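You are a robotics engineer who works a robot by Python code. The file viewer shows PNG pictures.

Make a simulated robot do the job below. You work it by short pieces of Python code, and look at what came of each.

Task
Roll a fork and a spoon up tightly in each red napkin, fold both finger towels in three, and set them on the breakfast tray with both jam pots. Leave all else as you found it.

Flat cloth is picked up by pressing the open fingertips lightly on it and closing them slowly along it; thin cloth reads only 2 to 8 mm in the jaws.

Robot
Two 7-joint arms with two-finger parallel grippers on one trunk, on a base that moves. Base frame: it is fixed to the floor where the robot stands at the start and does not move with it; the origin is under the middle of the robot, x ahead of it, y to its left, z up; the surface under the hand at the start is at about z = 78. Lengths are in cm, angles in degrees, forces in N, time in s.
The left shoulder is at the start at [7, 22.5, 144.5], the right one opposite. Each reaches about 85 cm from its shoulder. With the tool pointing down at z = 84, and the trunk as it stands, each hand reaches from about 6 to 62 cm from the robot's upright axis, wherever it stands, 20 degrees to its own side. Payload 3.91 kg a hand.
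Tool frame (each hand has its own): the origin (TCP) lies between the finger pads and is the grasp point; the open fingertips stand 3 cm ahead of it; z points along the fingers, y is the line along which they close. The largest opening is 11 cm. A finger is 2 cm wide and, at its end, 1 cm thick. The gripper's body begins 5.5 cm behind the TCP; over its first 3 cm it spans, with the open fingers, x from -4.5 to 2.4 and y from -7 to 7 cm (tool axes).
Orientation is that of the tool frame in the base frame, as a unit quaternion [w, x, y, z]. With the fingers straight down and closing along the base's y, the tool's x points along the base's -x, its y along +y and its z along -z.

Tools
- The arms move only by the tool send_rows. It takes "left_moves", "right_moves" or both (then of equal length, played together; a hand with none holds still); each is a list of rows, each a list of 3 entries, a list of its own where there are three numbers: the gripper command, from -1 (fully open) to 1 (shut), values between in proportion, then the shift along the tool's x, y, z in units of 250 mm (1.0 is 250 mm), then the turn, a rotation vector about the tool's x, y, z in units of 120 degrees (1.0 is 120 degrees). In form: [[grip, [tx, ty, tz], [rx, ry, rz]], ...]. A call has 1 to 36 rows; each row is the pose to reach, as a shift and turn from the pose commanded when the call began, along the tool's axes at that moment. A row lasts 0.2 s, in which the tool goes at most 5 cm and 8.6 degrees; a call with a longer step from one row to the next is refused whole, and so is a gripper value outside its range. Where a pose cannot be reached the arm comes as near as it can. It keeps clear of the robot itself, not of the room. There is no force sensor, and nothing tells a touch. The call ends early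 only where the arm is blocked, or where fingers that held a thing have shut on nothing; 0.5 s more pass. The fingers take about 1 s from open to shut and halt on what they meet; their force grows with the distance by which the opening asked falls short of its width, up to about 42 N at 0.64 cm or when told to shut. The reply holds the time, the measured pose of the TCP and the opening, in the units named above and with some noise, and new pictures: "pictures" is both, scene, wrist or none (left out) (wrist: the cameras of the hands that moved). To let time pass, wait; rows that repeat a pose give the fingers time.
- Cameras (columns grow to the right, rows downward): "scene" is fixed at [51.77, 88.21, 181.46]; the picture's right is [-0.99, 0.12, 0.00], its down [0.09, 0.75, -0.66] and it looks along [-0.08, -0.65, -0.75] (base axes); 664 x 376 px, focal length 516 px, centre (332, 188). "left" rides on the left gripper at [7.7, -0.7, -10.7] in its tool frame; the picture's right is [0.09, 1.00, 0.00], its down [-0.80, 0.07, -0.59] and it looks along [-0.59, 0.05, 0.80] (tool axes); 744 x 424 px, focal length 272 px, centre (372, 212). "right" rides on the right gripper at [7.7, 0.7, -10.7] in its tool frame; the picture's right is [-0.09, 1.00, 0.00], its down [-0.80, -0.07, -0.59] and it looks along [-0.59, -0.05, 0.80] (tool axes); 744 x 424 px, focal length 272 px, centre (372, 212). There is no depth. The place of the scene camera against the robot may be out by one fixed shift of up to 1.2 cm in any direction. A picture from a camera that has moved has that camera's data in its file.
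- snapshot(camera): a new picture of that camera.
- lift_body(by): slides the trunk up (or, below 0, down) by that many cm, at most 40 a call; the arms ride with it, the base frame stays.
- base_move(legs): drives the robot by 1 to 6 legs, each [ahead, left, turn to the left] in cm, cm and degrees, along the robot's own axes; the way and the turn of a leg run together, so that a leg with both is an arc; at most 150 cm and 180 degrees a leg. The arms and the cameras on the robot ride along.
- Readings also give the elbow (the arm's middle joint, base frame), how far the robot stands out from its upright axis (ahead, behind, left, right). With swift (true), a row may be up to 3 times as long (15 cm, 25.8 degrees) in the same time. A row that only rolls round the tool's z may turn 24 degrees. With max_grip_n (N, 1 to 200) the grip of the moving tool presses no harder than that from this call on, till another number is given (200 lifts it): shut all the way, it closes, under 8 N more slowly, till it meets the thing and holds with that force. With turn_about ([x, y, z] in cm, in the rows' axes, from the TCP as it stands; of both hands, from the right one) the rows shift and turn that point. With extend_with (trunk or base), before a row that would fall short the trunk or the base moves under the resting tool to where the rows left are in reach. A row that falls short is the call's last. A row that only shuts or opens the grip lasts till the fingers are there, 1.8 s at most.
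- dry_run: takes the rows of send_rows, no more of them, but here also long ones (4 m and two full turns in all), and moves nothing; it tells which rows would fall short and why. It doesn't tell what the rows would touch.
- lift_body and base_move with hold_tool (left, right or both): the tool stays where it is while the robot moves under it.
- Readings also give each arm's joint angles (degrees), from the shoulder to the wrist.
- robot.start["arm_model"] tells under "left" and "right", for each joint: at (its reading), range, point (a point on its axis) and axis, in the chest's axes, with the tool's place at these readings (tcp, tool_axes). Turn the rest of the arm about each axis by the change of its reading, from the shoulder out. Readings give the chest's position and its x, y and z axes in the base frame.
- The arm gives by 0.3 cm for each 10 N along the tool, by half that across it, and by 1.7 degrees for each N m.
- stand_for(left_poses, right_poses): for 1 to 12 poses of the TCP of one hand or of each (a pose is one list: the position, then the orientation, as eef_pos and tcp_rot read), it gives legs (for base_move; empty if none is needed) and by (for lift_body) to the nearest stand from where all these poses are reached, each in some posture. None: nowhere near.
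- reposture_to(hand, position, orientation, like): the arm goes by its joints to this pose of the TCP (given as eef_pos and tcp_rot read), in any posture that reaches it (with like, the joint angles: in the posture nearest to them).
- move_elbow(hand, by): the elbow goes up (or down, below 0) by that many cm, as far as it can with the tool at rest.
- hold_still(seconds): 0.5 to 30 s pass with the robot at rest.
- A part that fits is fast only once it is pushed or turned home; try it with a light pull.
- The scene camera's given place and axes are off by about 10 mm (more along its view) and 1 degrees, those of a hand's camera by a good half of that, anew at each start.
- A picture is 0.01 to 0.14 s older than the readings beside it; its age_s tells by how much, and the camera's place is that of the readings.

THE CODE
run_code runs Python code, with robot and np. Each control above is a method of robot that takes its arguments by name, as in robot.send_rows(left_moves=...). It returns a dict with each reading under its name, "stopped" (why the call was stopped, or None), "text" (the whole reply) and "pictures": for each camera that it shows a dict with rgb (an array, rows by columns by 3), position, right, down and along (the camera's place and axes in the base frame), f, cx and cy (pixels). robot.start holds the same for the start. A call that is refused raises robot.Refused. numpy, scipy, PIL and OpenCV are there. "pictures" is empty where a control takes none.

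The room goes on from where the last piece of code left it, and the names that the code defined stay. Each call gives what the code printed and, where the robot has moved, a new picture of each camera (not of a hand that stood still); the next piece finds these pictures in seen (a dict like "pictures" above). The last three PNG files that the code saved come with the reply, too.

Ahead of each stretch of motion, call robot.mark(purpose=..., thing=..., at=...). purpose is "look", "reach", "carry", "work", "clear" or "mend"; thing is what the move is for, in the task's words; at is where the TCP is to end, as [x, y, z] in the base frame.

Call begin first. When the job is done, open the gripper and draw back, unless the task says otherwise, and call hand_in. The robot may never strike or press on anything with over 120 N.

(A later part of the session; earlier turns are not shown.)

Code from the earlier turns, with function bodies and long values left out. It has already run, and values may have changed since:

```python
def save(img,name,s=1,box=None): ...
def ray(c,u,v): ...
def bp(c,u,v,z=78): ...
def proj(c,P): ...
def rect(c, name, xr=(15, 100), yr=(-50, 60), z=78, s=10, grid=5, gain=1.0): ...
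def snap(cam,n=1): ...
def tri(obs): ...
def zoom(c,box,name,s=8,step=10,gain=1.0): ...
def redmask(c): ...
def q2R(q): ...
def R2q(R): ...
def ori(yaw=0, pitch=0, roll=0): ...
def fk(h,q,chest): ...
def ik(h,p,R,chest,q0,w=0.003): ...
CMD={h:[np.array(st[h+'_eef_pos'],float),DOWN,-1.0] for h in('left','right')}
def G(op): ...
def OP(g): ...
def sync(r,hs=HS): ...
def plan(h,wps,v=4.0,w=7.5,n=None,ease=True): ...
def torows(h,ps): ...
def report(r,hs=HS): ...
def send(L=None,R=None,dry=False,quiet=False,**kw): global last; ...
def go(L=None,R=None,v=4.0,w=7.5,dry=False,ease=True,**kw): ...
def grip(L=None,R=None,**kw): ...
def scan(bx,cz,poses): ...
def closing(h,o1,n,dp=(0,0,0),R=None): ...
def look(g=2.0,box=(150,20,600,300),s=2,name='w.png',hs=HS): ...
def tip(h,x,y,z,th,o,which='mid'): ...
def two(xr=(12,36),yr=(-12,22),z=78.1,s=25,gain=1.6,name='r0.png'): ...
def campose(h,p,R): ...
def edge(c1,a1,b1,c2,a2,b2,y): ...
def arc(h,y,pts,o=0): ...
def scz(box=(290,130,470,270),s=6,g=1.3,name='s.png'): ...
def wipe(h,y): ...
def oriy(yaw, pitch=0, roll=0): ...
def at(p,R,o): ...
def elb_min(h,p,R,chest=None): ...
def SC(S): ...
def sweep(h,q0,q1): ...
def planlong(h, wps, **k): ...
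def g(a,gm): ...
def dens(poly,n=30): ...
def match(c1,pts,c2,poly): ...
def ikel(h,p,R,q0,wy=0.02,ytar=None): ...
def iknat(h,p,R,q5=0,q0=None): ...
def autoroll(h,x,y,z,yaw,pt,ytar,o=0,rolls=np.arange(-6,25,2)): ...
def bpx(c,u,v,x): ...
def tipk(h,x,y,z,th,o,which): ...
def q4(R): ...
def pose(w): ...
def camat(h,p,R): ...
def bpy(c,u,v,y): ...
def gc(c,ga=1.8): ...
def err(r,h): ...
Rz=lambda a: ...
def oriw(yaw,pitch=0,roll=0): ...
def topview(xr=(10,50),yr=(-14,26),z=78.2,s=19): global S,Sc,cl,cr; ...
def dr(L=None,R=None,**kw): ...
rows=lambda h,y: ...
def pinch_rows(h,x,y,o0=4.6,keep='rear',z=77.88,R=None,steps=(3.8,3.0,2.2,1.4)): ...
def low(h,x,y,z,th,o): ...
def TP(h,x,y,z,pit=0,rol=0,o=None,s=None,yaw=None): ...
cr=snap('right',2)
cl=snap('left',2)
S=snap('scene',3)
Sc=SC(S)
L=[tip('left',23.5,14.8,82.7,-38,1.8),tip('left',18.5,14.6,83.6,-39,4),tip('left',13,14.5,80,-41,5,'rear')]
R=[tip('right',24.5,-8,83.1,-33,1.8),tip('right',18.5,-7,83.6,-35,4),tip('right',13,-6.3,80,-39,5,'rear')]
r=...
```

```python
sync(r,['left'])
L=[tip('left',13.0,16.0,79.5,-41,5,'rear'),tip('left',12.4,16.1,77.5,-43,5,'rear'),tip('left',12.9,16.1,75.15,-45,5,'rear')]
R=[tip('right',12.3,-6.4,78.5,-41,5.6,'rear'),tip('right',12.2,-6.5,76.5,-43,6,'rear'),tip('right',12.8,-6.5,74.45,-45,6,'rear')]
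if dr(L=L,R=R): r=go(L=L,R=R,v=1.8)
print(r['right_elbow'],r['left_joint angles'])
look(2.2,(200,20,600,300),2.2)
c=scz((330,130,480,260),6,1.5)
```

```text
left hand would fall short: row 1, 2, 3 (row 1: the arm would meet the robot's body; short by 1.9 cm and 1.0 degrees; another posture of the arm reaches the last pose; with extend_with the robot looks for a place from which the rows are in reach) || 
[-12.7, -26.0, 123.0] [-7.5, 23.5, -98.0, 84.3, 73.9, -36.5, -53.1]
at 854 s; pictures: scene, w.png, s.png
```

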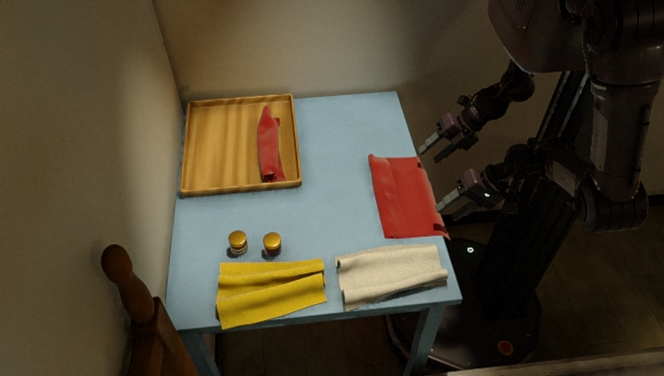

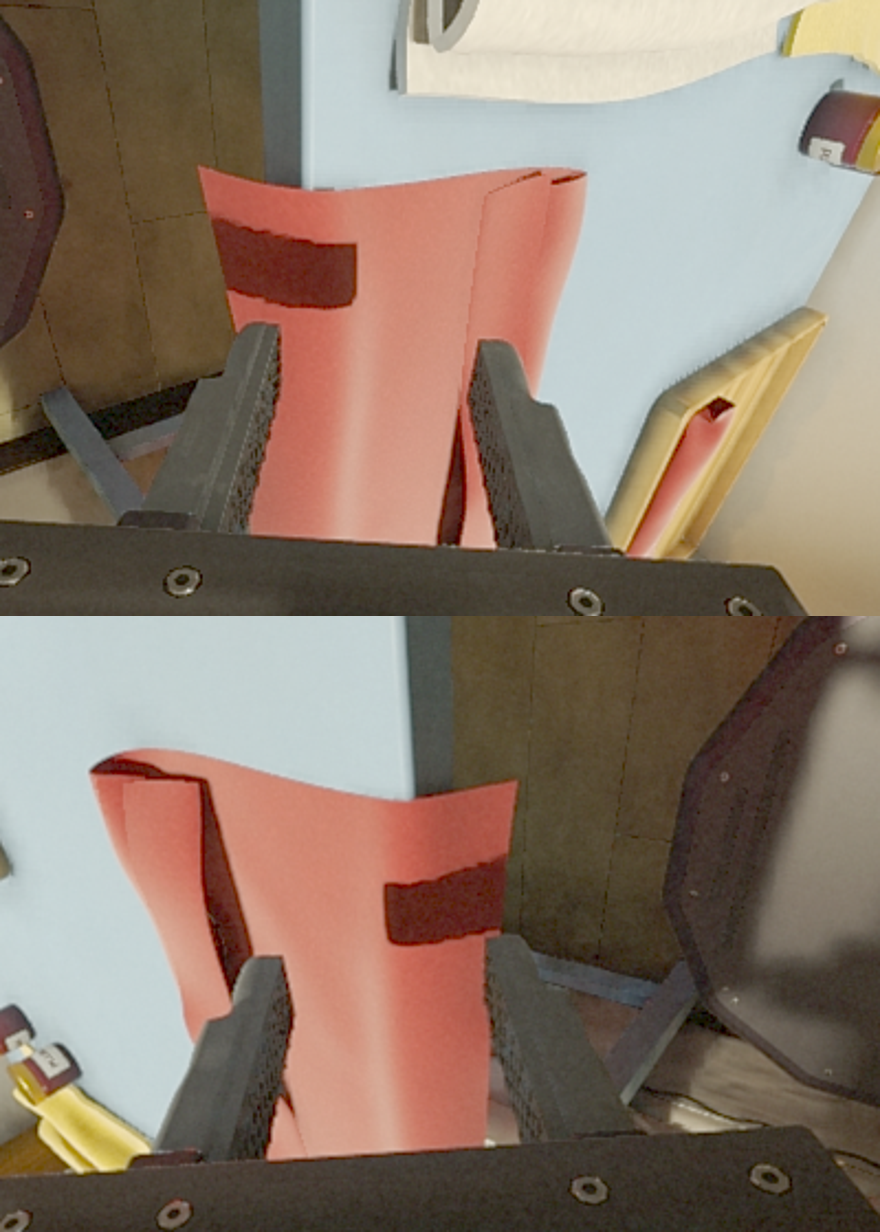

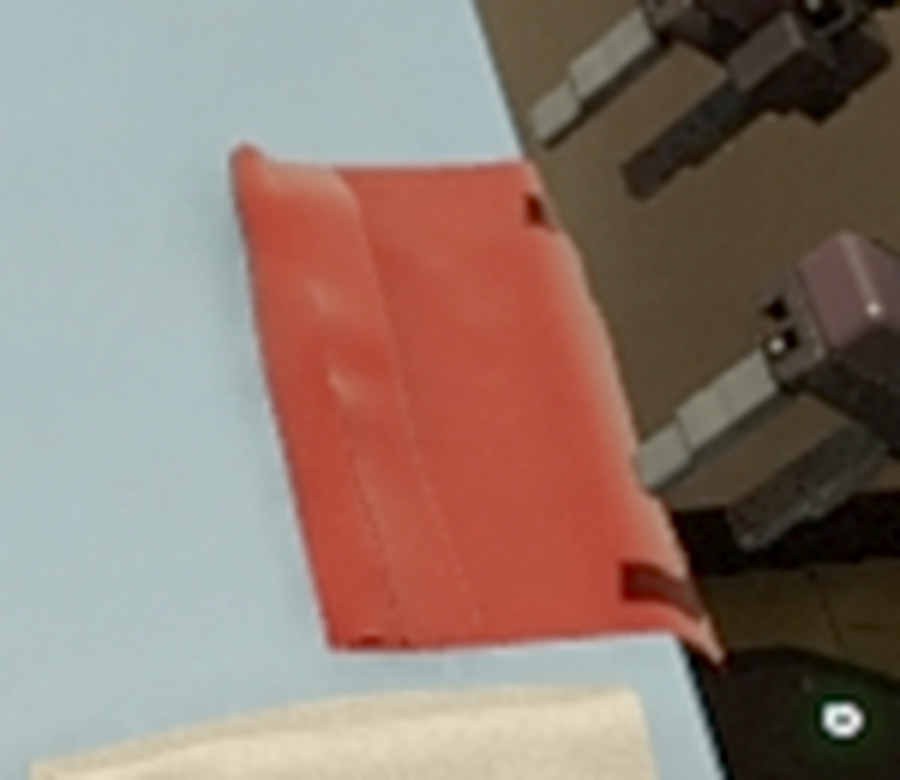

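```python
def tipy(h,x,y,z,th,o,yaw,which='rear'):
    R=ori(yaw,th); n=R.apply([0,1,0]); n=n*np.sign(n[0]); k_={'mid':0,'front':1,'rear':-1}[which]
    return (np.array([x,y,z])-3*R.apply([0,0,1])-k_*o/2*n,R,o)
for yaw,th in [(-90,-38),(-85,-42),(-82,-45),(-78,-45)]:
    L=[tipy('left',13.2,15.6,79.5,max(th,-40),5,yaw),tipy('left',12.5,15.6,77.5,max(th,-42),5,yaw),tipy('left',12.9,15.6,75.15,th,5.4,yaw),tipy('left',15.6,15.6,75.3,th,5.4,yaw),tipy('left',15.6,15.6,77.6,th,5.4,yaw)]
    print(yaw,th,end=' '); dr(L=L,R=R,v=1.8)
```

```text
-90 -38 OK 
-85 -42 left hand would fall short: row 3, 4 (row 3: the arm would meet the robot's body; short by 1.6 cm and 2.0 degrees; another posture of the arm reaches the last pose; with extend_with the robot looks for a place from which the rows are in reach) || 
-82 -45 OK 
-78 -45 OK
at 854 s; pictures: scene
```

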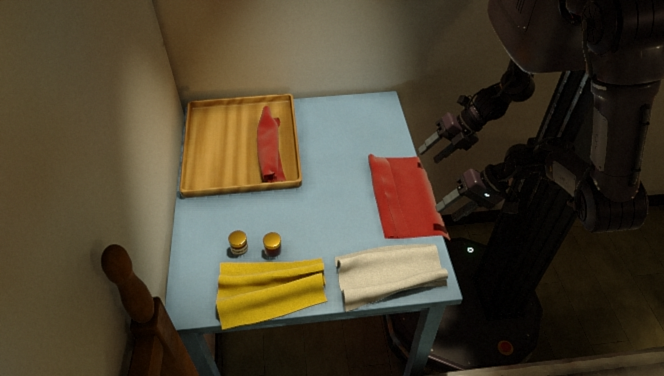

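```python
L=[tipy('left',13.2,15,79.5,-40,5.2,-83),tipy('left',12.5,15,77.5,-41,5.4,-80),tipy('left',12.9,15,75.15,-42,5.4,-80)]
if dr(L=L,R=R,v=1.8): r=go(L=L,R=R,v=1.8)
print(r['right_elbow'],r['left_joint angles'])
look(2.2,(200,20,600,300),2.2)
```

```text
OK 
left pos [12.86, 15.42, 79.16] err [-0.01 -0.05  0.  ] [-0.2  0.2  0.2] open 5.38 q [0, 18, -113, 67, 71, -42, -22] elb [4.1, 38.1, 115.3]
right pos [12.77, -6.45, 78.57] err [-0.03  0.05 -0.12] [ 0.  -0.2  0.2] open 6.1 q [-37, 19, -48, 75, 45, 3, -61] elb [-11.3, -22.5, 120.4]
t 856.2 chest [-2.18, 8.17, 144.4] base [-2.29, 8.2, 0.1]
[-11.3, -22.5, 120.4] [0.3, 17.8, -112.6, 67.0, 71.0, -42.1, -22.0]
at 856 s; pictures: scene, right, left, w.png
```

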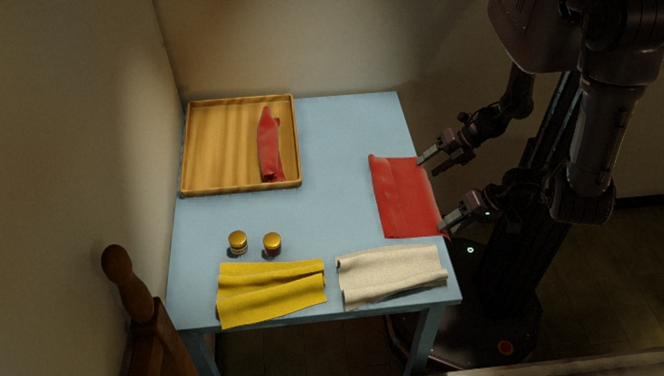

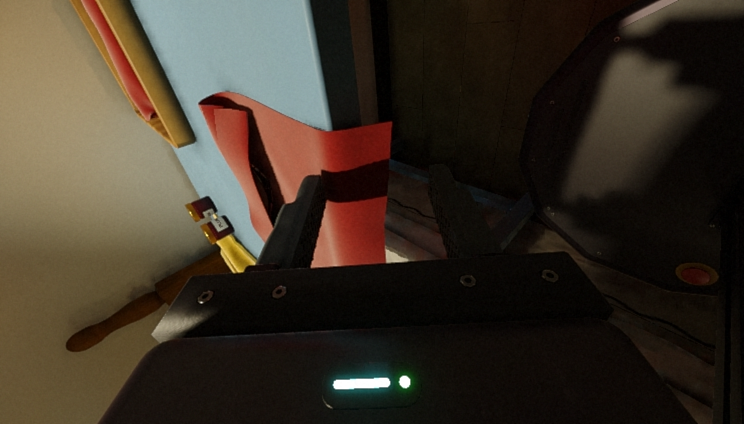

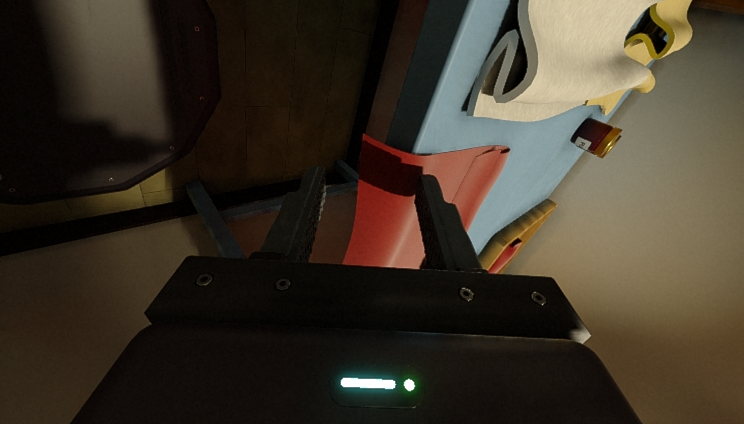

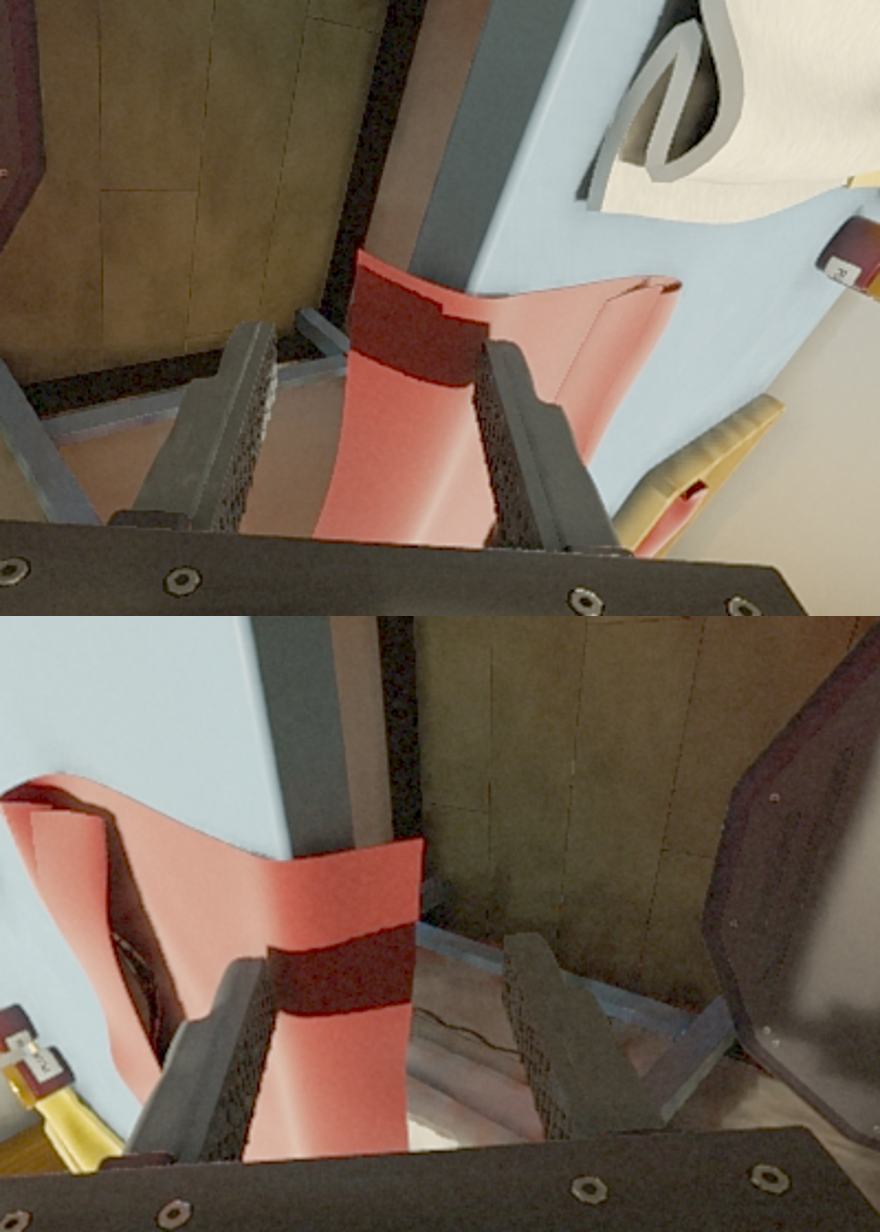

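```python
L=[tipy('left',14.8,15,75.2,-42,5.4,-80),tipy('left',15.55,15,75.6,-42,5.2,-80),tipy('left',15.5,15,77.6,-42,4.6,-80)]
R=[tip('right',14.8,-6.5,74.55,-45,6,'rear'),tip('right',15.7,-6.5,75.1,-45,5.6,'rear'),tip('right',15.6,-6.5,77.6,-45,4.6,'rear')]
if dr(L=L,R=R,v=1.3):
    r=go(L=L,R=R,v=1.3)
    if not r['stopped'] and 'short' not in r['text']: r=grip(L=0,R=0,max_grip_n=15)
print(r['right_elbow'])
look(2.2,(200,20,600,300),2.2)
c=scz((330,130,480,260),6,1.5)
```

```text
OK 
left pos [15.21, 15.38, 81.34] err [ 0.03 -0.02 -0.01] [-0.2 -0.1  0.1] open 4.81 q [3, 21, -112, 74, 72, -44, -27] elb [5.4, 39.6, 115.7]
right pos [15.13, -6.49, 81.28] err [ 0.02  0.01 -0.07] [ 0.3  0.  -0.1] open 4.61 q [-38, 22, -48, 84, 44, -3, -64] elb [-11.4, -24.2, 121.1]
t 857.9 chest [-2.15, 8.18, 144.4] base [-2.29, 8.2, 0.1]
left pos [15.23, 15.36, 81.36] err [ 0.05 -0.04  0.01] [-0.2  0.2  0. ] open 0.2 q [3, 21, -111, 75, 72, -44, -27] elb [5.4, 39.7, 115.7]
right pos [15.06, -6.47, 81.26] err [-0.05  0.03 -0.09] [0.4 0.2 0. ] open 0.23 q [-38, 22, -48, 84, 44, -3, -63] elb [-11.4, -24.2, 121.1]
t 861.0 chest [-2.18, 8.19, 144.4] base [-2.29, 8.2, 0.1]
[-11.4, -24.2, 121.1]
at 861 s; pictures: scene, right, left, w.png, s.png
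```

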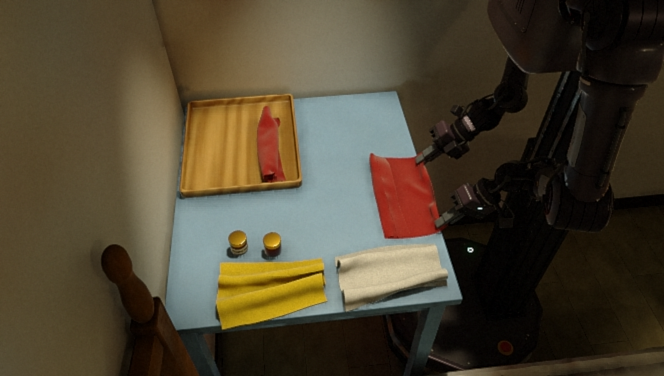

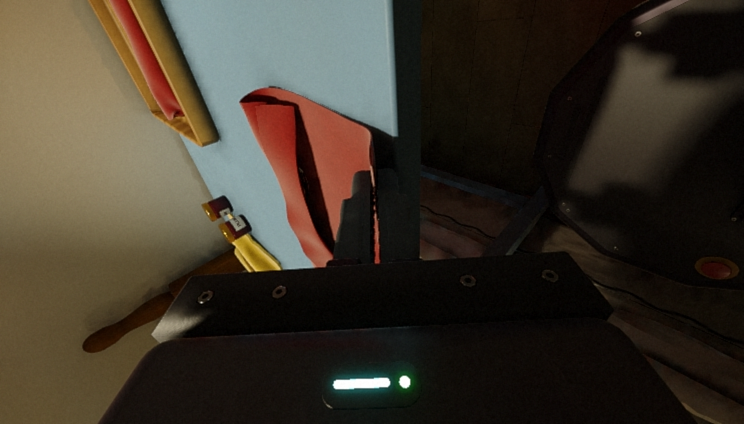

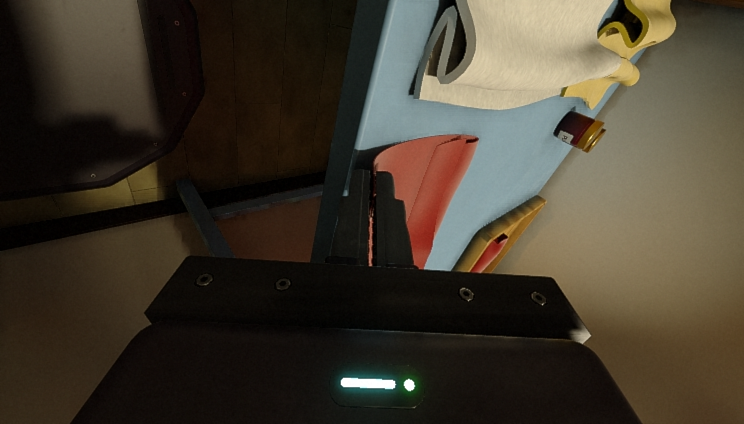

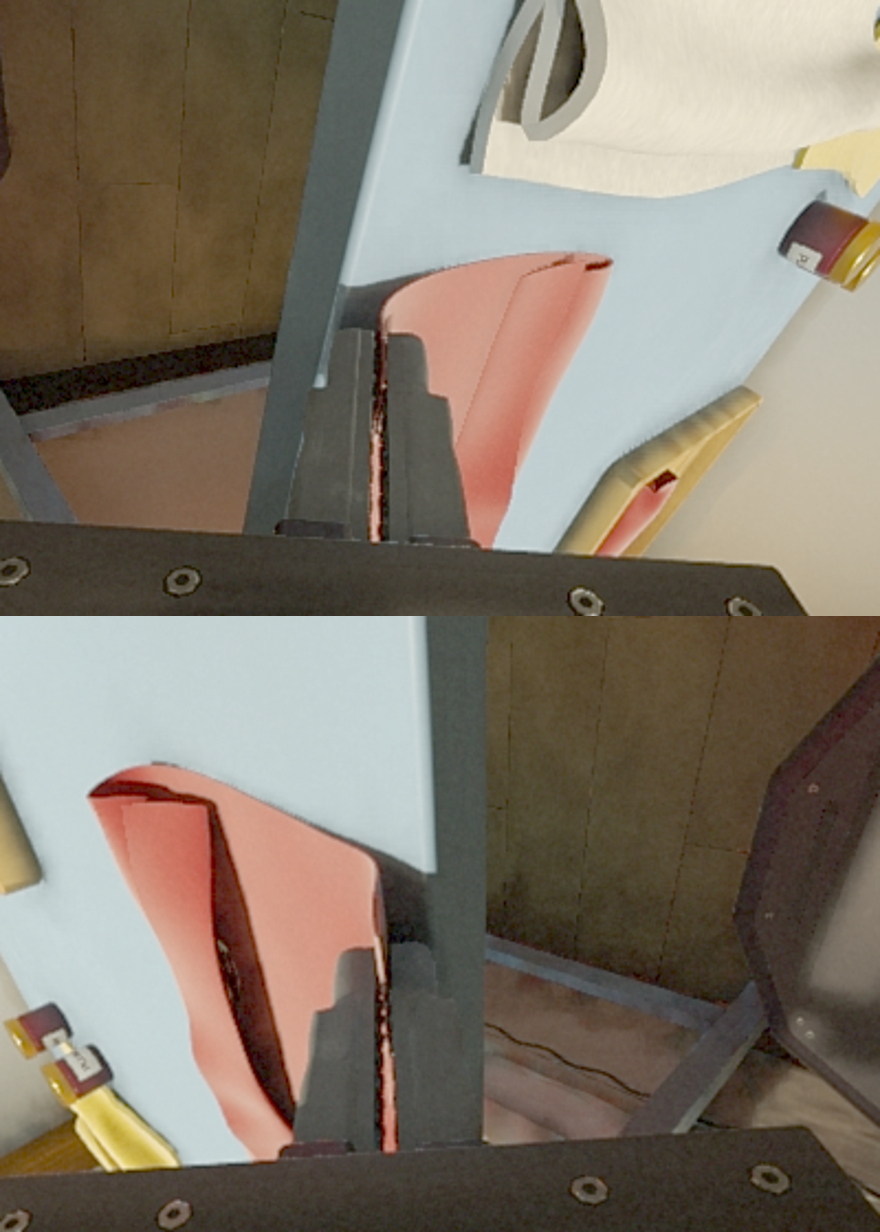

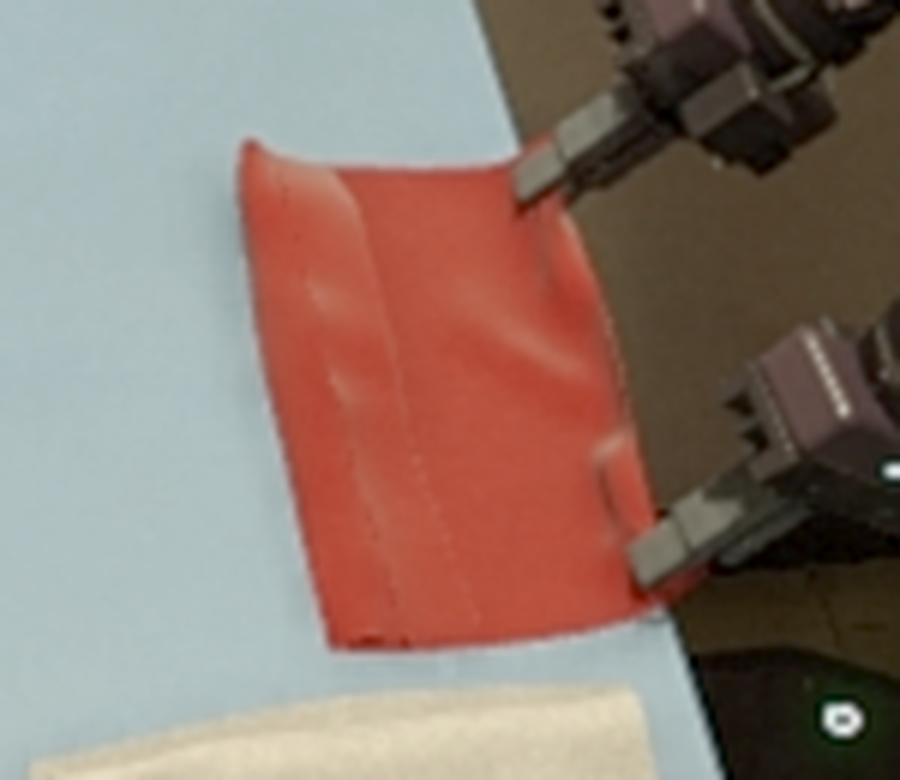

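```python
pts=[(17.9,81.5,-39,0.0),(19.8,84.5,-27,0.15),(23.3,86.7,-13,0.4),(27.5,87.1,0,0.65),(31.4,85.2,10,0.85),(33.6,82,17,1.0),(34.4,80.3,20,1.0)]
BL=[tipy('left',x,15.35-0.6*f,z,th,0,-80-10*min(1,f*1.8),'mid') for x,z,th,f in pts]
BR=[tip('right',x,-6.5-0.55*f,z,th,0) for x,z,th,f in pts]
robot.mark(purpose='work',thing='red napkin',at=[35.5,14.8,82.2])
if dr(L=BL,R=BR,v=2.4): r=go(L=BL,R=BR,v=2.4)
print(r['right_elbow'])
look(2.4,(200,20,600,300),2.2)
topview((20,42),(-14,22),79,22)
```

```text
OK 
left pos [35.6, 14.81, 83.05] err [ 0.17  0.06 -0.07] [-0.1  0.1  0.1] open 0.22 q [10, -6, -13, 57, -28, -88, -48] elb [11.8, 26.9, 115.4]
right pos [35.44, -6.99, 83.0] err [ 0.01  0.06 -0.12] [ 0.1  0.  -0.1] open 0.22 q [4, -3, -6, 67, -7, -90, -75] elb [8.7, -12.5, 114.6]
t 864.8 chest [-1.77, 8.17, 144.38] base [-2.29, 8.2, 0.1]
[8.7, -12.5, 114.6]
at 865 s; pictures: scene, right, left, w.png, r.png, s.png
```

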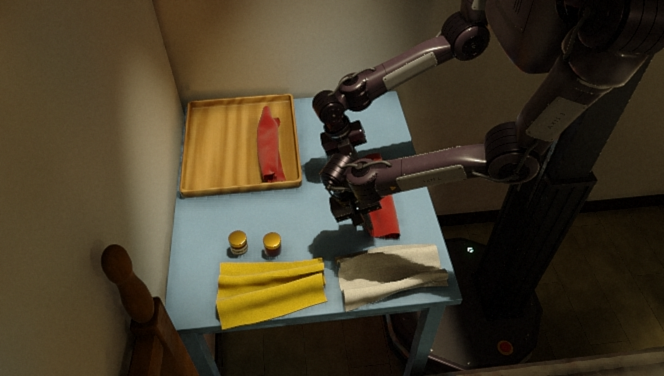

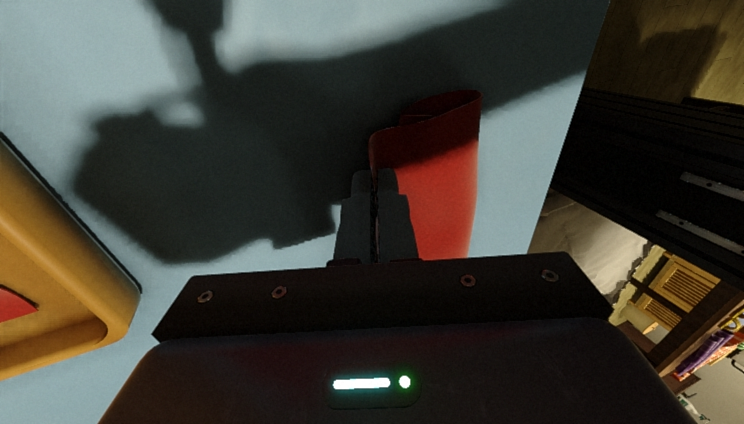

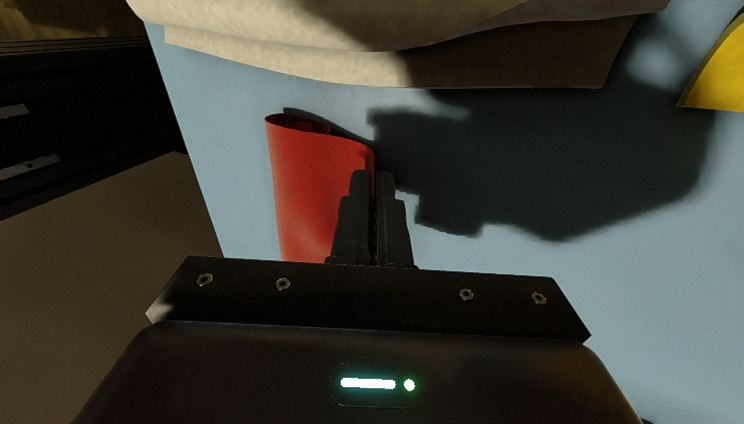

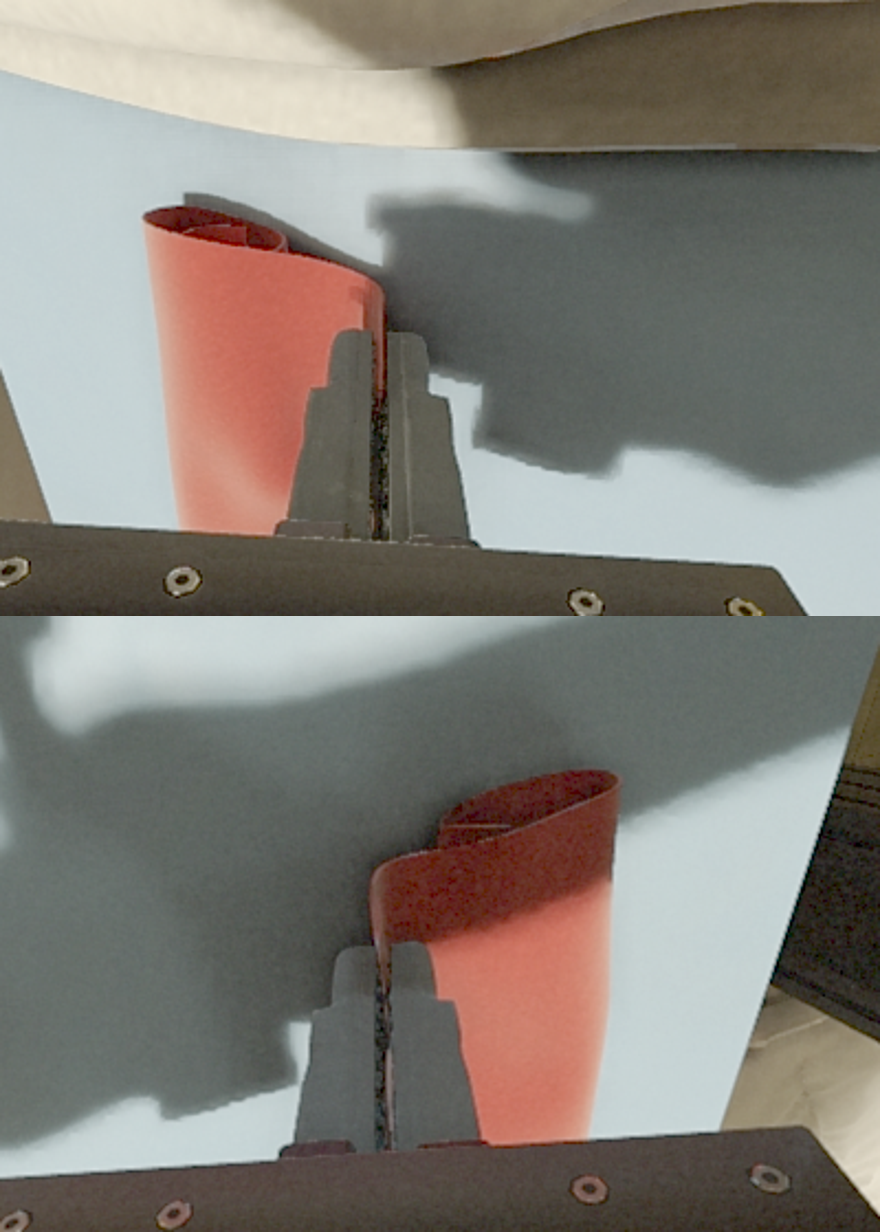

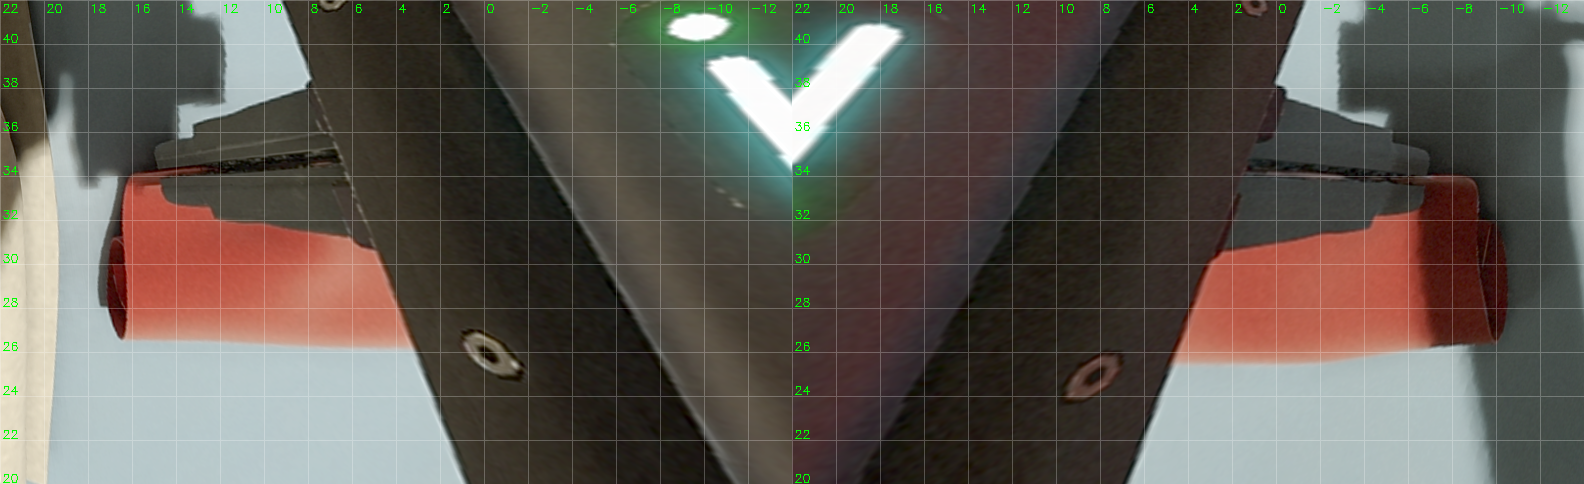

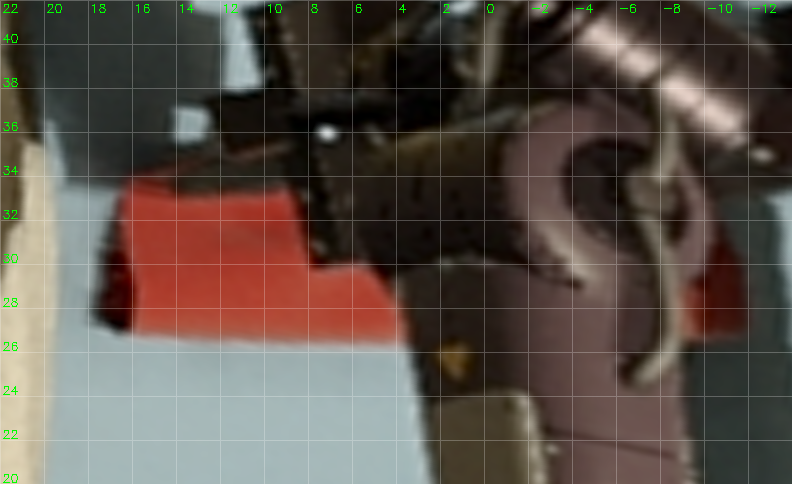

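```python
r=go(L=[tip('left',34.8,14.75,79.2,21,0)],R=[tip('right',35.1,-7.05,79.2,24,0)],v=1,quiet=True)
r=grip(L=1.8,R=1.8,quiet=True)
robot.mark(purpose='reach',thing='rolled napkin',at=[29,15.3,88])
L=[tip('left',39.3,14.8,79.4,20,1.8),tip('left',40,15,82,14,3),tip('left',35,15.2,86,5,5.5),tip('left',29.3,15.3,85,0,6.5)]
R=[tip('right',39.6,-7.3,79.5,22,1.8),tip('right',40.3,-7.6,82,16,3),tip('right',35.5,-8.2,86,6,6),tip('right',29.7,-8.4,85,0,7.2)]
if dr(L=L,R=R,v=3): r=go(L=L,R=R,v=3)
print(r['right_elbow'])
look(2.4,(200,20,600,300),2.2)
topview((20,42),(-14,22),79,22)
```

```text
OK 
left pos [29.28, 15.38, 87.97] err [-0.02  0.08 -0.03] [-0.3  0.3  0.2] open 6.32 q [-11, 11, -29, 95, -25, -80, -34] elb [0.9, 35.4, 114.9]
right pos [29.59, -8.34, 87.91] err [-0.11  0.06 -0.09] [0.1 0.1 0.1] open 7.31 q [-22, 6, -12, 101, -8, -79, -69] elb [-4.3, -17.2, 115.9]
t 869.9 chest [-1.99, 8.18, 144.39] base [-2.29, 8.2, 0.1]
[-4.3, -17.2, 115.9]
at 870 s; pictures: scene, right, left, w.png, r.png, s.png
```

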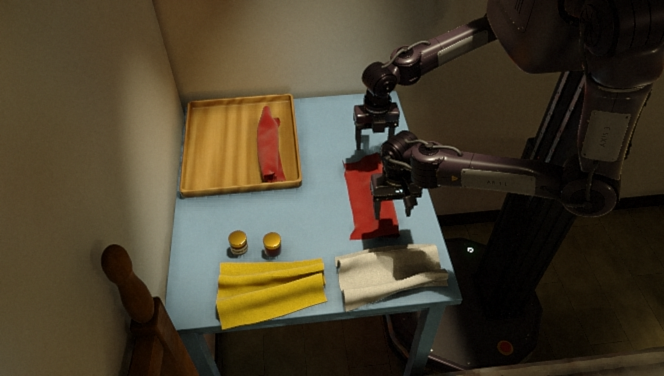

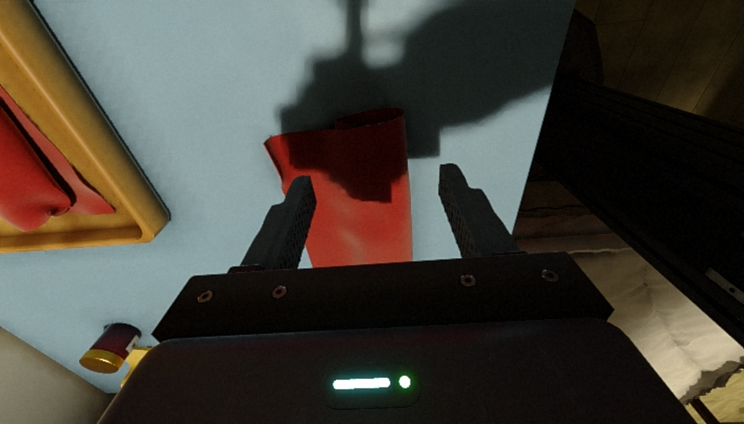

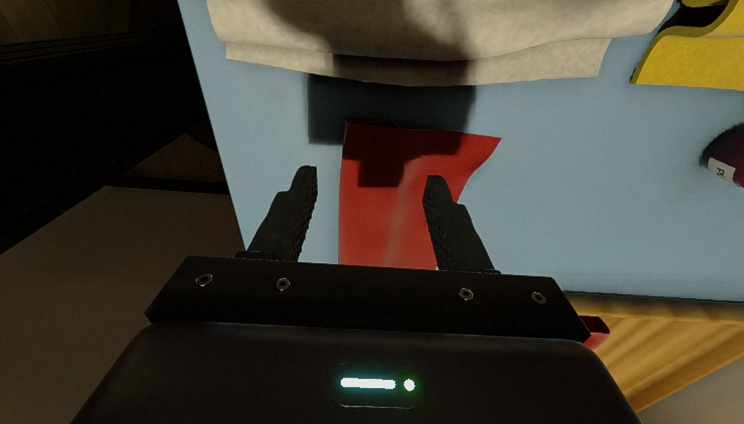

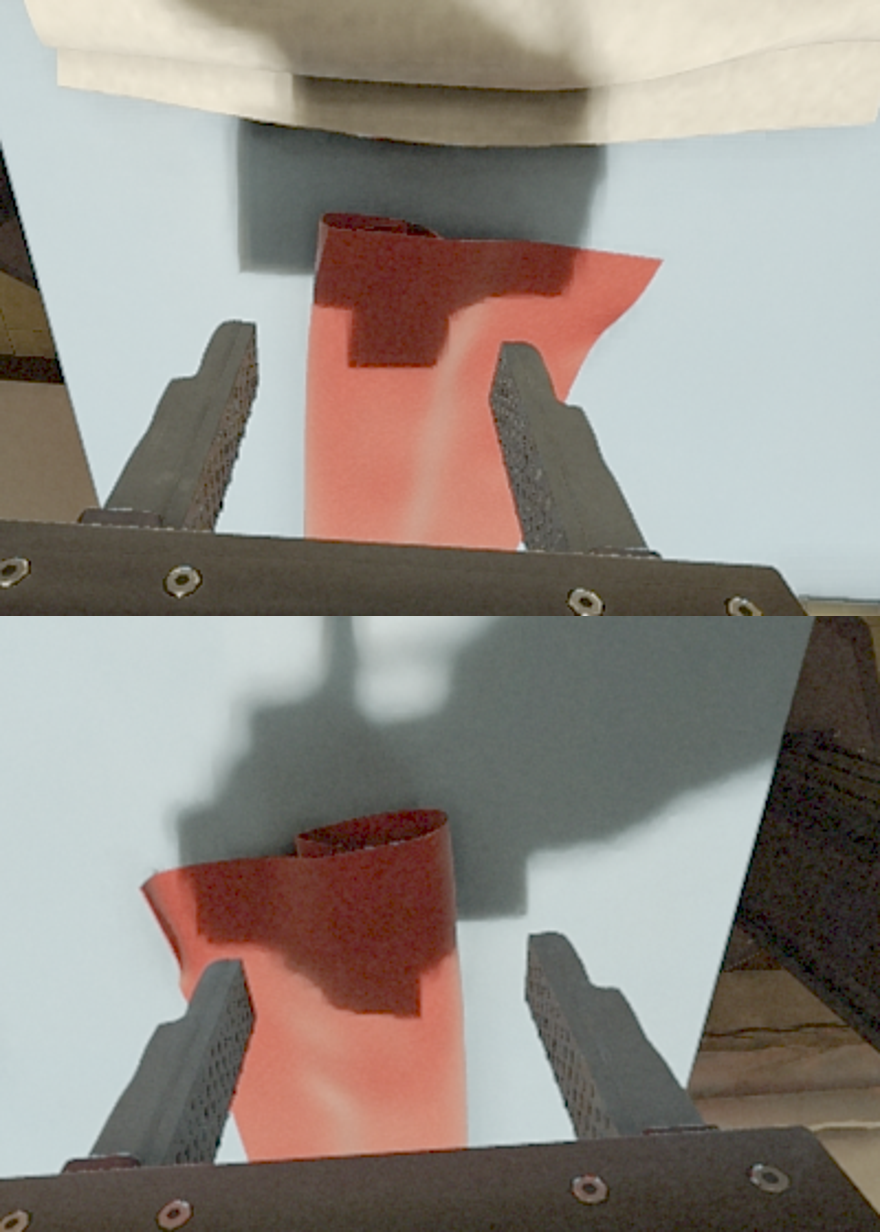

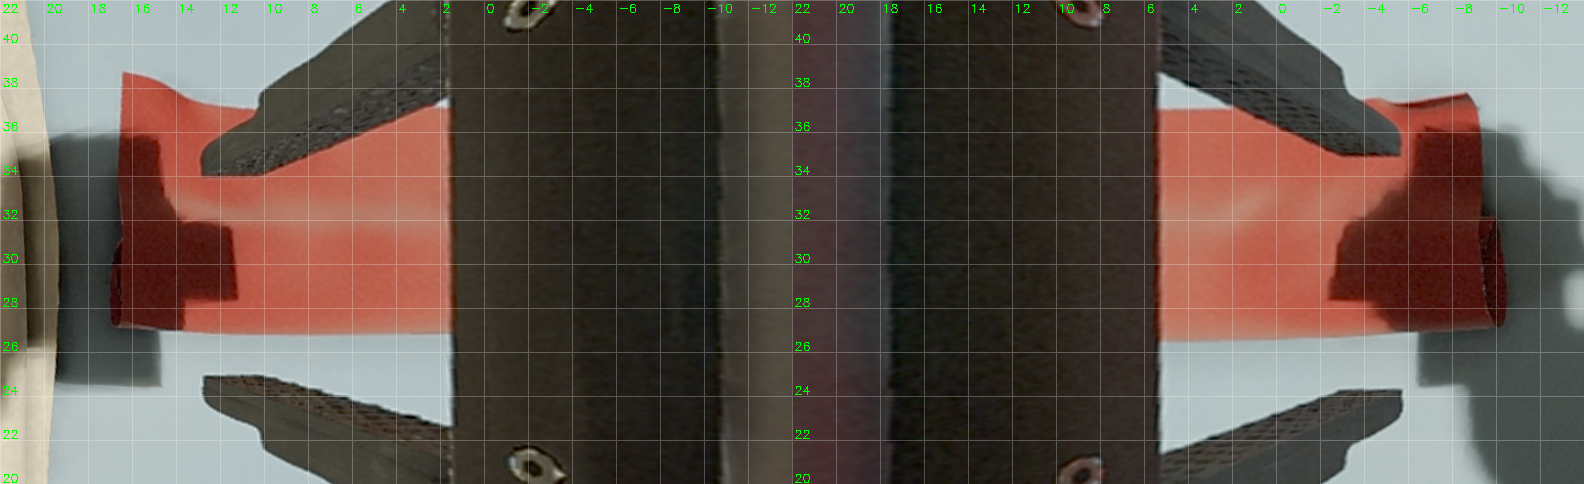

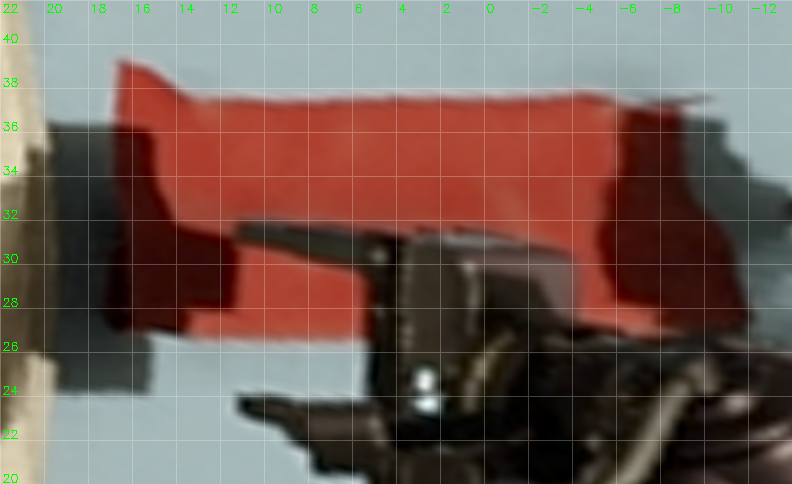

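```python
L=[tip('left',29.2,15.2,81,0,6.0),tip('left',29.2,15.2,78.03,0,6.0)+(1.3,)]
R=[tip('right',29.7,-8.4,81,0,7.0),tip('right',29.7,-8.4,78.08,0,7.0)+(1.3,)]
if dr(L=L,R=R,v=2.5): r=go(L=L,R=R,v=2.5)
print(err(r,'left'),err(r,'right'))
if max(err(r,'left')[2],err(r,'right')[2])<0.3:
    pl=[(CMD['left'][0],CMD['left'][1],G(o)) for o in (5.0,4.0,3.0,2.2)]
    pr=[(CMD['right'][0],CMD['right'][1],G(o)) for o in (5.8,4.6,3.5,2.5)]
    r=send(pl,pr,max_grip_n=15)
look(2.4,(290,100,460,270),4)
c=scz((330,130,480,260),6,1.5)
```

```text
OK 
left pos [29.21, 15.24, 81.13] err [0.01 0.04 0.1 ] [-0.3 -0.2  0.2] open 6.03 q [-4, 13, -37, 80, -19, -68, -33] elb [4.0, 36.1, 114.9]
right pos [29.63, -8.34, 81.15] err [-0.07  0.06  0.07] [ 0.1 -0.1  0.1] open 7.0 q [-17, 6, -14, 86, -4, -68, -72] elb [-2.1, -16.8, 115.3]
t 871.2 chest [-2.09, 8.21, 144.45] base [-2.3, 8.2, 0.1]
[0.01 0.04 0.1 ] [-0.07  0.06  0.07]
left pos [29.33, 15.21, 81.2] err [0.13 0.01 0.17] [-0.3 -0.   0.2] open 2.21 q [-4, 12, -37, 80, -20, -68, -33] elb [4.0, 36.0, 114.8]
right pos [29.69, -8.31, 81.17] err [-0.01  0.09  0.09] [ 0.2 -0.4 -0.2] open 2.52 q [-17, 6, -14, 87, -4, -68, -72] elb [-2.2, -16.9, 115.3]
t 879.7 chest [-2.02, 8.18, 144.43] base [-2.29, 8.2, 0.1]
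at 880 s; pictures: scene, right, left, w.png, s.png
```

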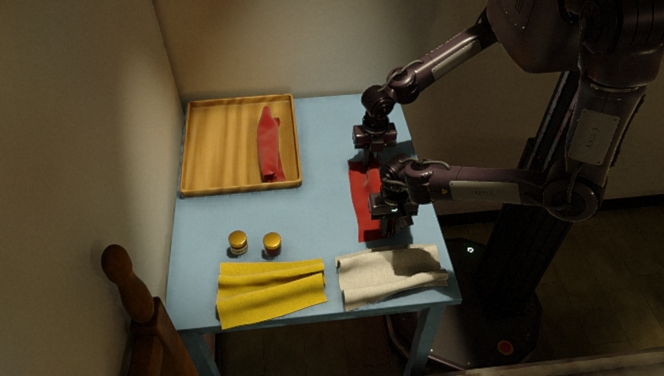

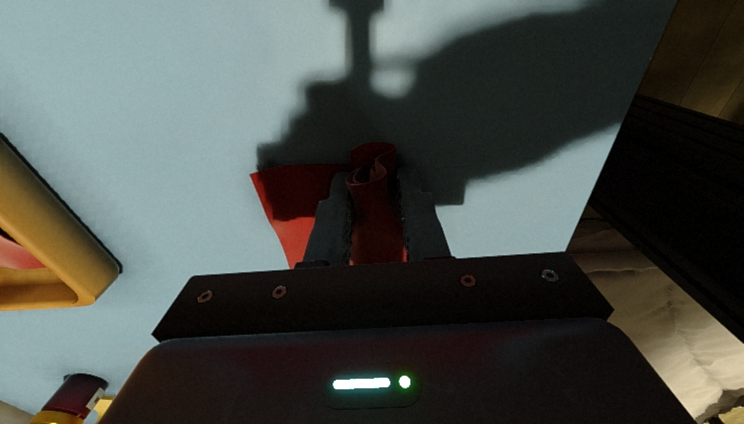

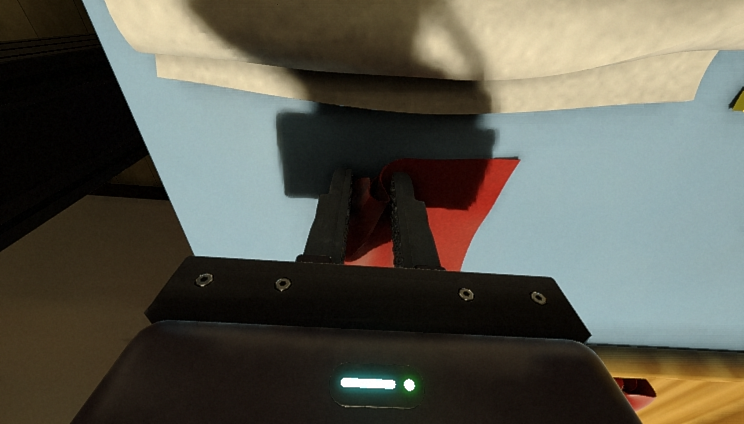

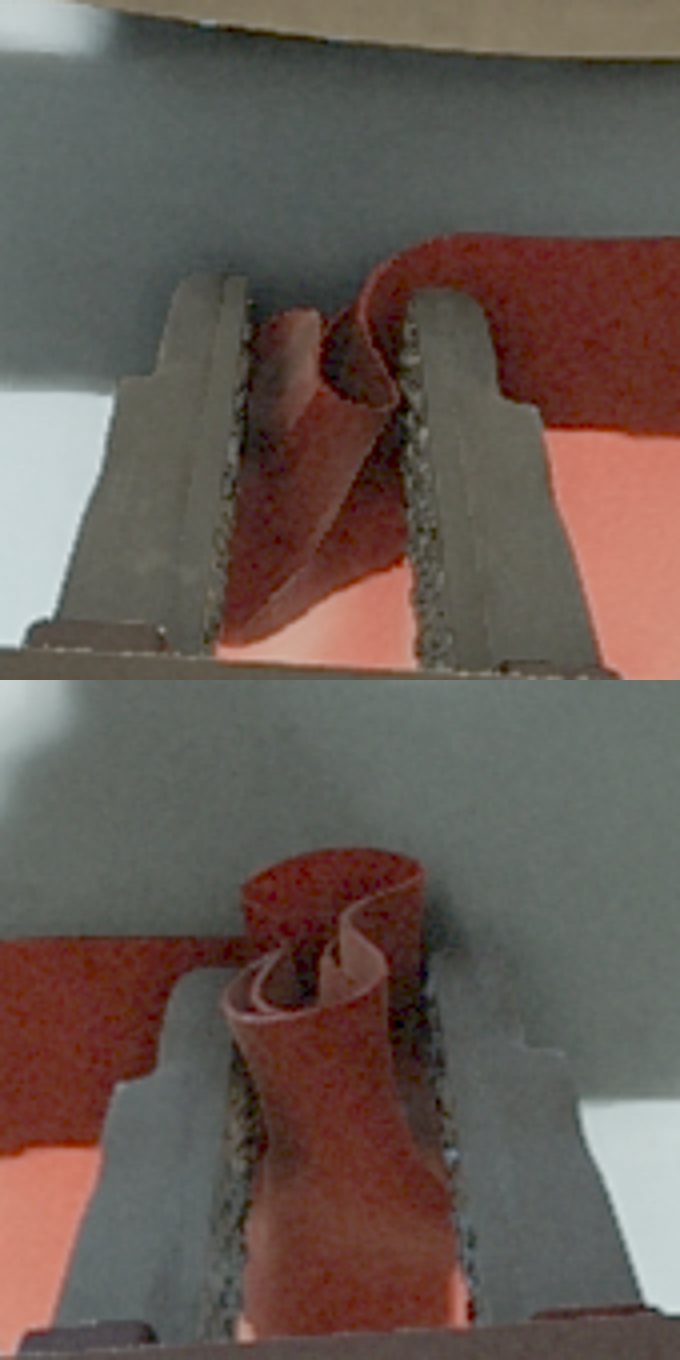

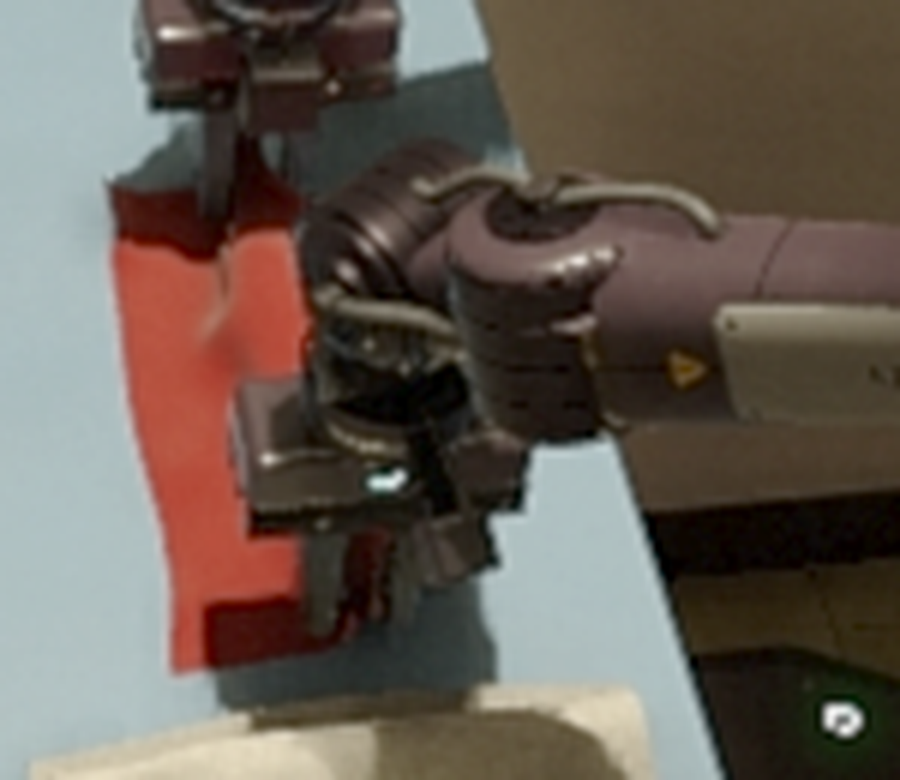

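```python
r=grip(L=0,R=0,max_grip_n=15)
look(2.4,(290,100,460,270),4,name='a.png')
if r['left_opening']>0.28 and r['right_opening']>0.28:
    robot.mark(purpose='carry',thing='rolled napkin',at=[30,15,87])
    L=[tip('left',29.3,15.0,80,0,0),tip('left',29.9,14.95,84,0,0)]
    R=[tip('right',29.75,-8.25,80,0,0),tip('right',30.2,-8.25,84,0,0)]
    r=go(L=L,R=R,v=1.2)
    look(2.4,(250,60,500,300),3)
c=scz((330,130,480,260),6,1.5)
```

```text
time: 881.8
left_eef_pos: [29.48, 15.1, 81.29]
left_tcp_rot: [0.005, 0.707, 0.707, 0.0]
left_opening: 0.67
left_joint angles: [-4.4, 12.6, -37.3, 80.7, -19.6, -67.8, -33.3]
left_elbow: [4.0, 36.1, 114.9]
right_eef_pos: [29.7, -8.27, 81.24]
right_tcp_rot: [0.005, -0.706, 0.708, 0.0]
right_opening: 1.28
right_joint angles: [-17.5, 5.7, -13.4, 86.9, -4.1, -67.9, -71.4]
right_elbow: [-2.3, -16.8, 115.3]
left joints allow a turn about the tool's z of: [250.0, -110.0]
right joints allow a turn about the tool's z of: [60.0, -240.0]
trunk travel left (down, up): [-94.0, 0.0]
robot x, y, heading: [-2.3, 8.2, 0.1]
stands out: [37.0, 26.0, 35.0, 31.0]
chest position: [-1.96, 8.19, 144.42]
chest axes: [[1.0, 0.0025, -0.0018], [-0.0025, 1.0, 0.0001], [0.0018, -0.0001, 1.0]]
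stopped in row 1 (right hand): the arm was blocked; the commanded pose is now the measured one
STOPPED stopped in row 1 (right hand): the arm was blocked; the commanded pose is now the measured one
left pos [29.48, 15.1, 81.29] err [ 0.28 -0.1   0.26] [-0.4 -0.4 -0. ] open 0.67 q [-4, 13, -37, 81, -20, -68, -33] elb [4.0, 36.1, 114.9]
right pos [29.7, -8.27, 81.24] err [0.   0.13 0.16] [ 0.4 -0.4 -0.2] open 1.28 q [-18, 6, -13, 87, -4, -68, -71] elb [-2.3, -16.8, 115.3]
t 881.8 chest [-1.96, 8.19, 144.42] base [-2.3, 8.2, 0.1]
left pos [30.16, 14.9, 87.29] err [ 0.26 -0.05  0.29] [-0.4 -0.2 -0. ] open 0.41 q [-8, 11, -31, 93, -25, -78, -33] elb [2.1, 35.4, 114.9]
right pos [30.14, -8.26, 87.16] err [-0.06 -0.01  0.16] [ 0.4 -0.4 -0.2] open 0.38 q [-21, 6, -12, 99, -6, -77, -71] elb [-3.9, -16.9, 115.8]
t 884.3 chest [-1.94, 8.18, 144.43] base [-2.29, 8.2, 0.1]
at 885 s; pictures: scene, right, left, a.png, w.png, s.png
```

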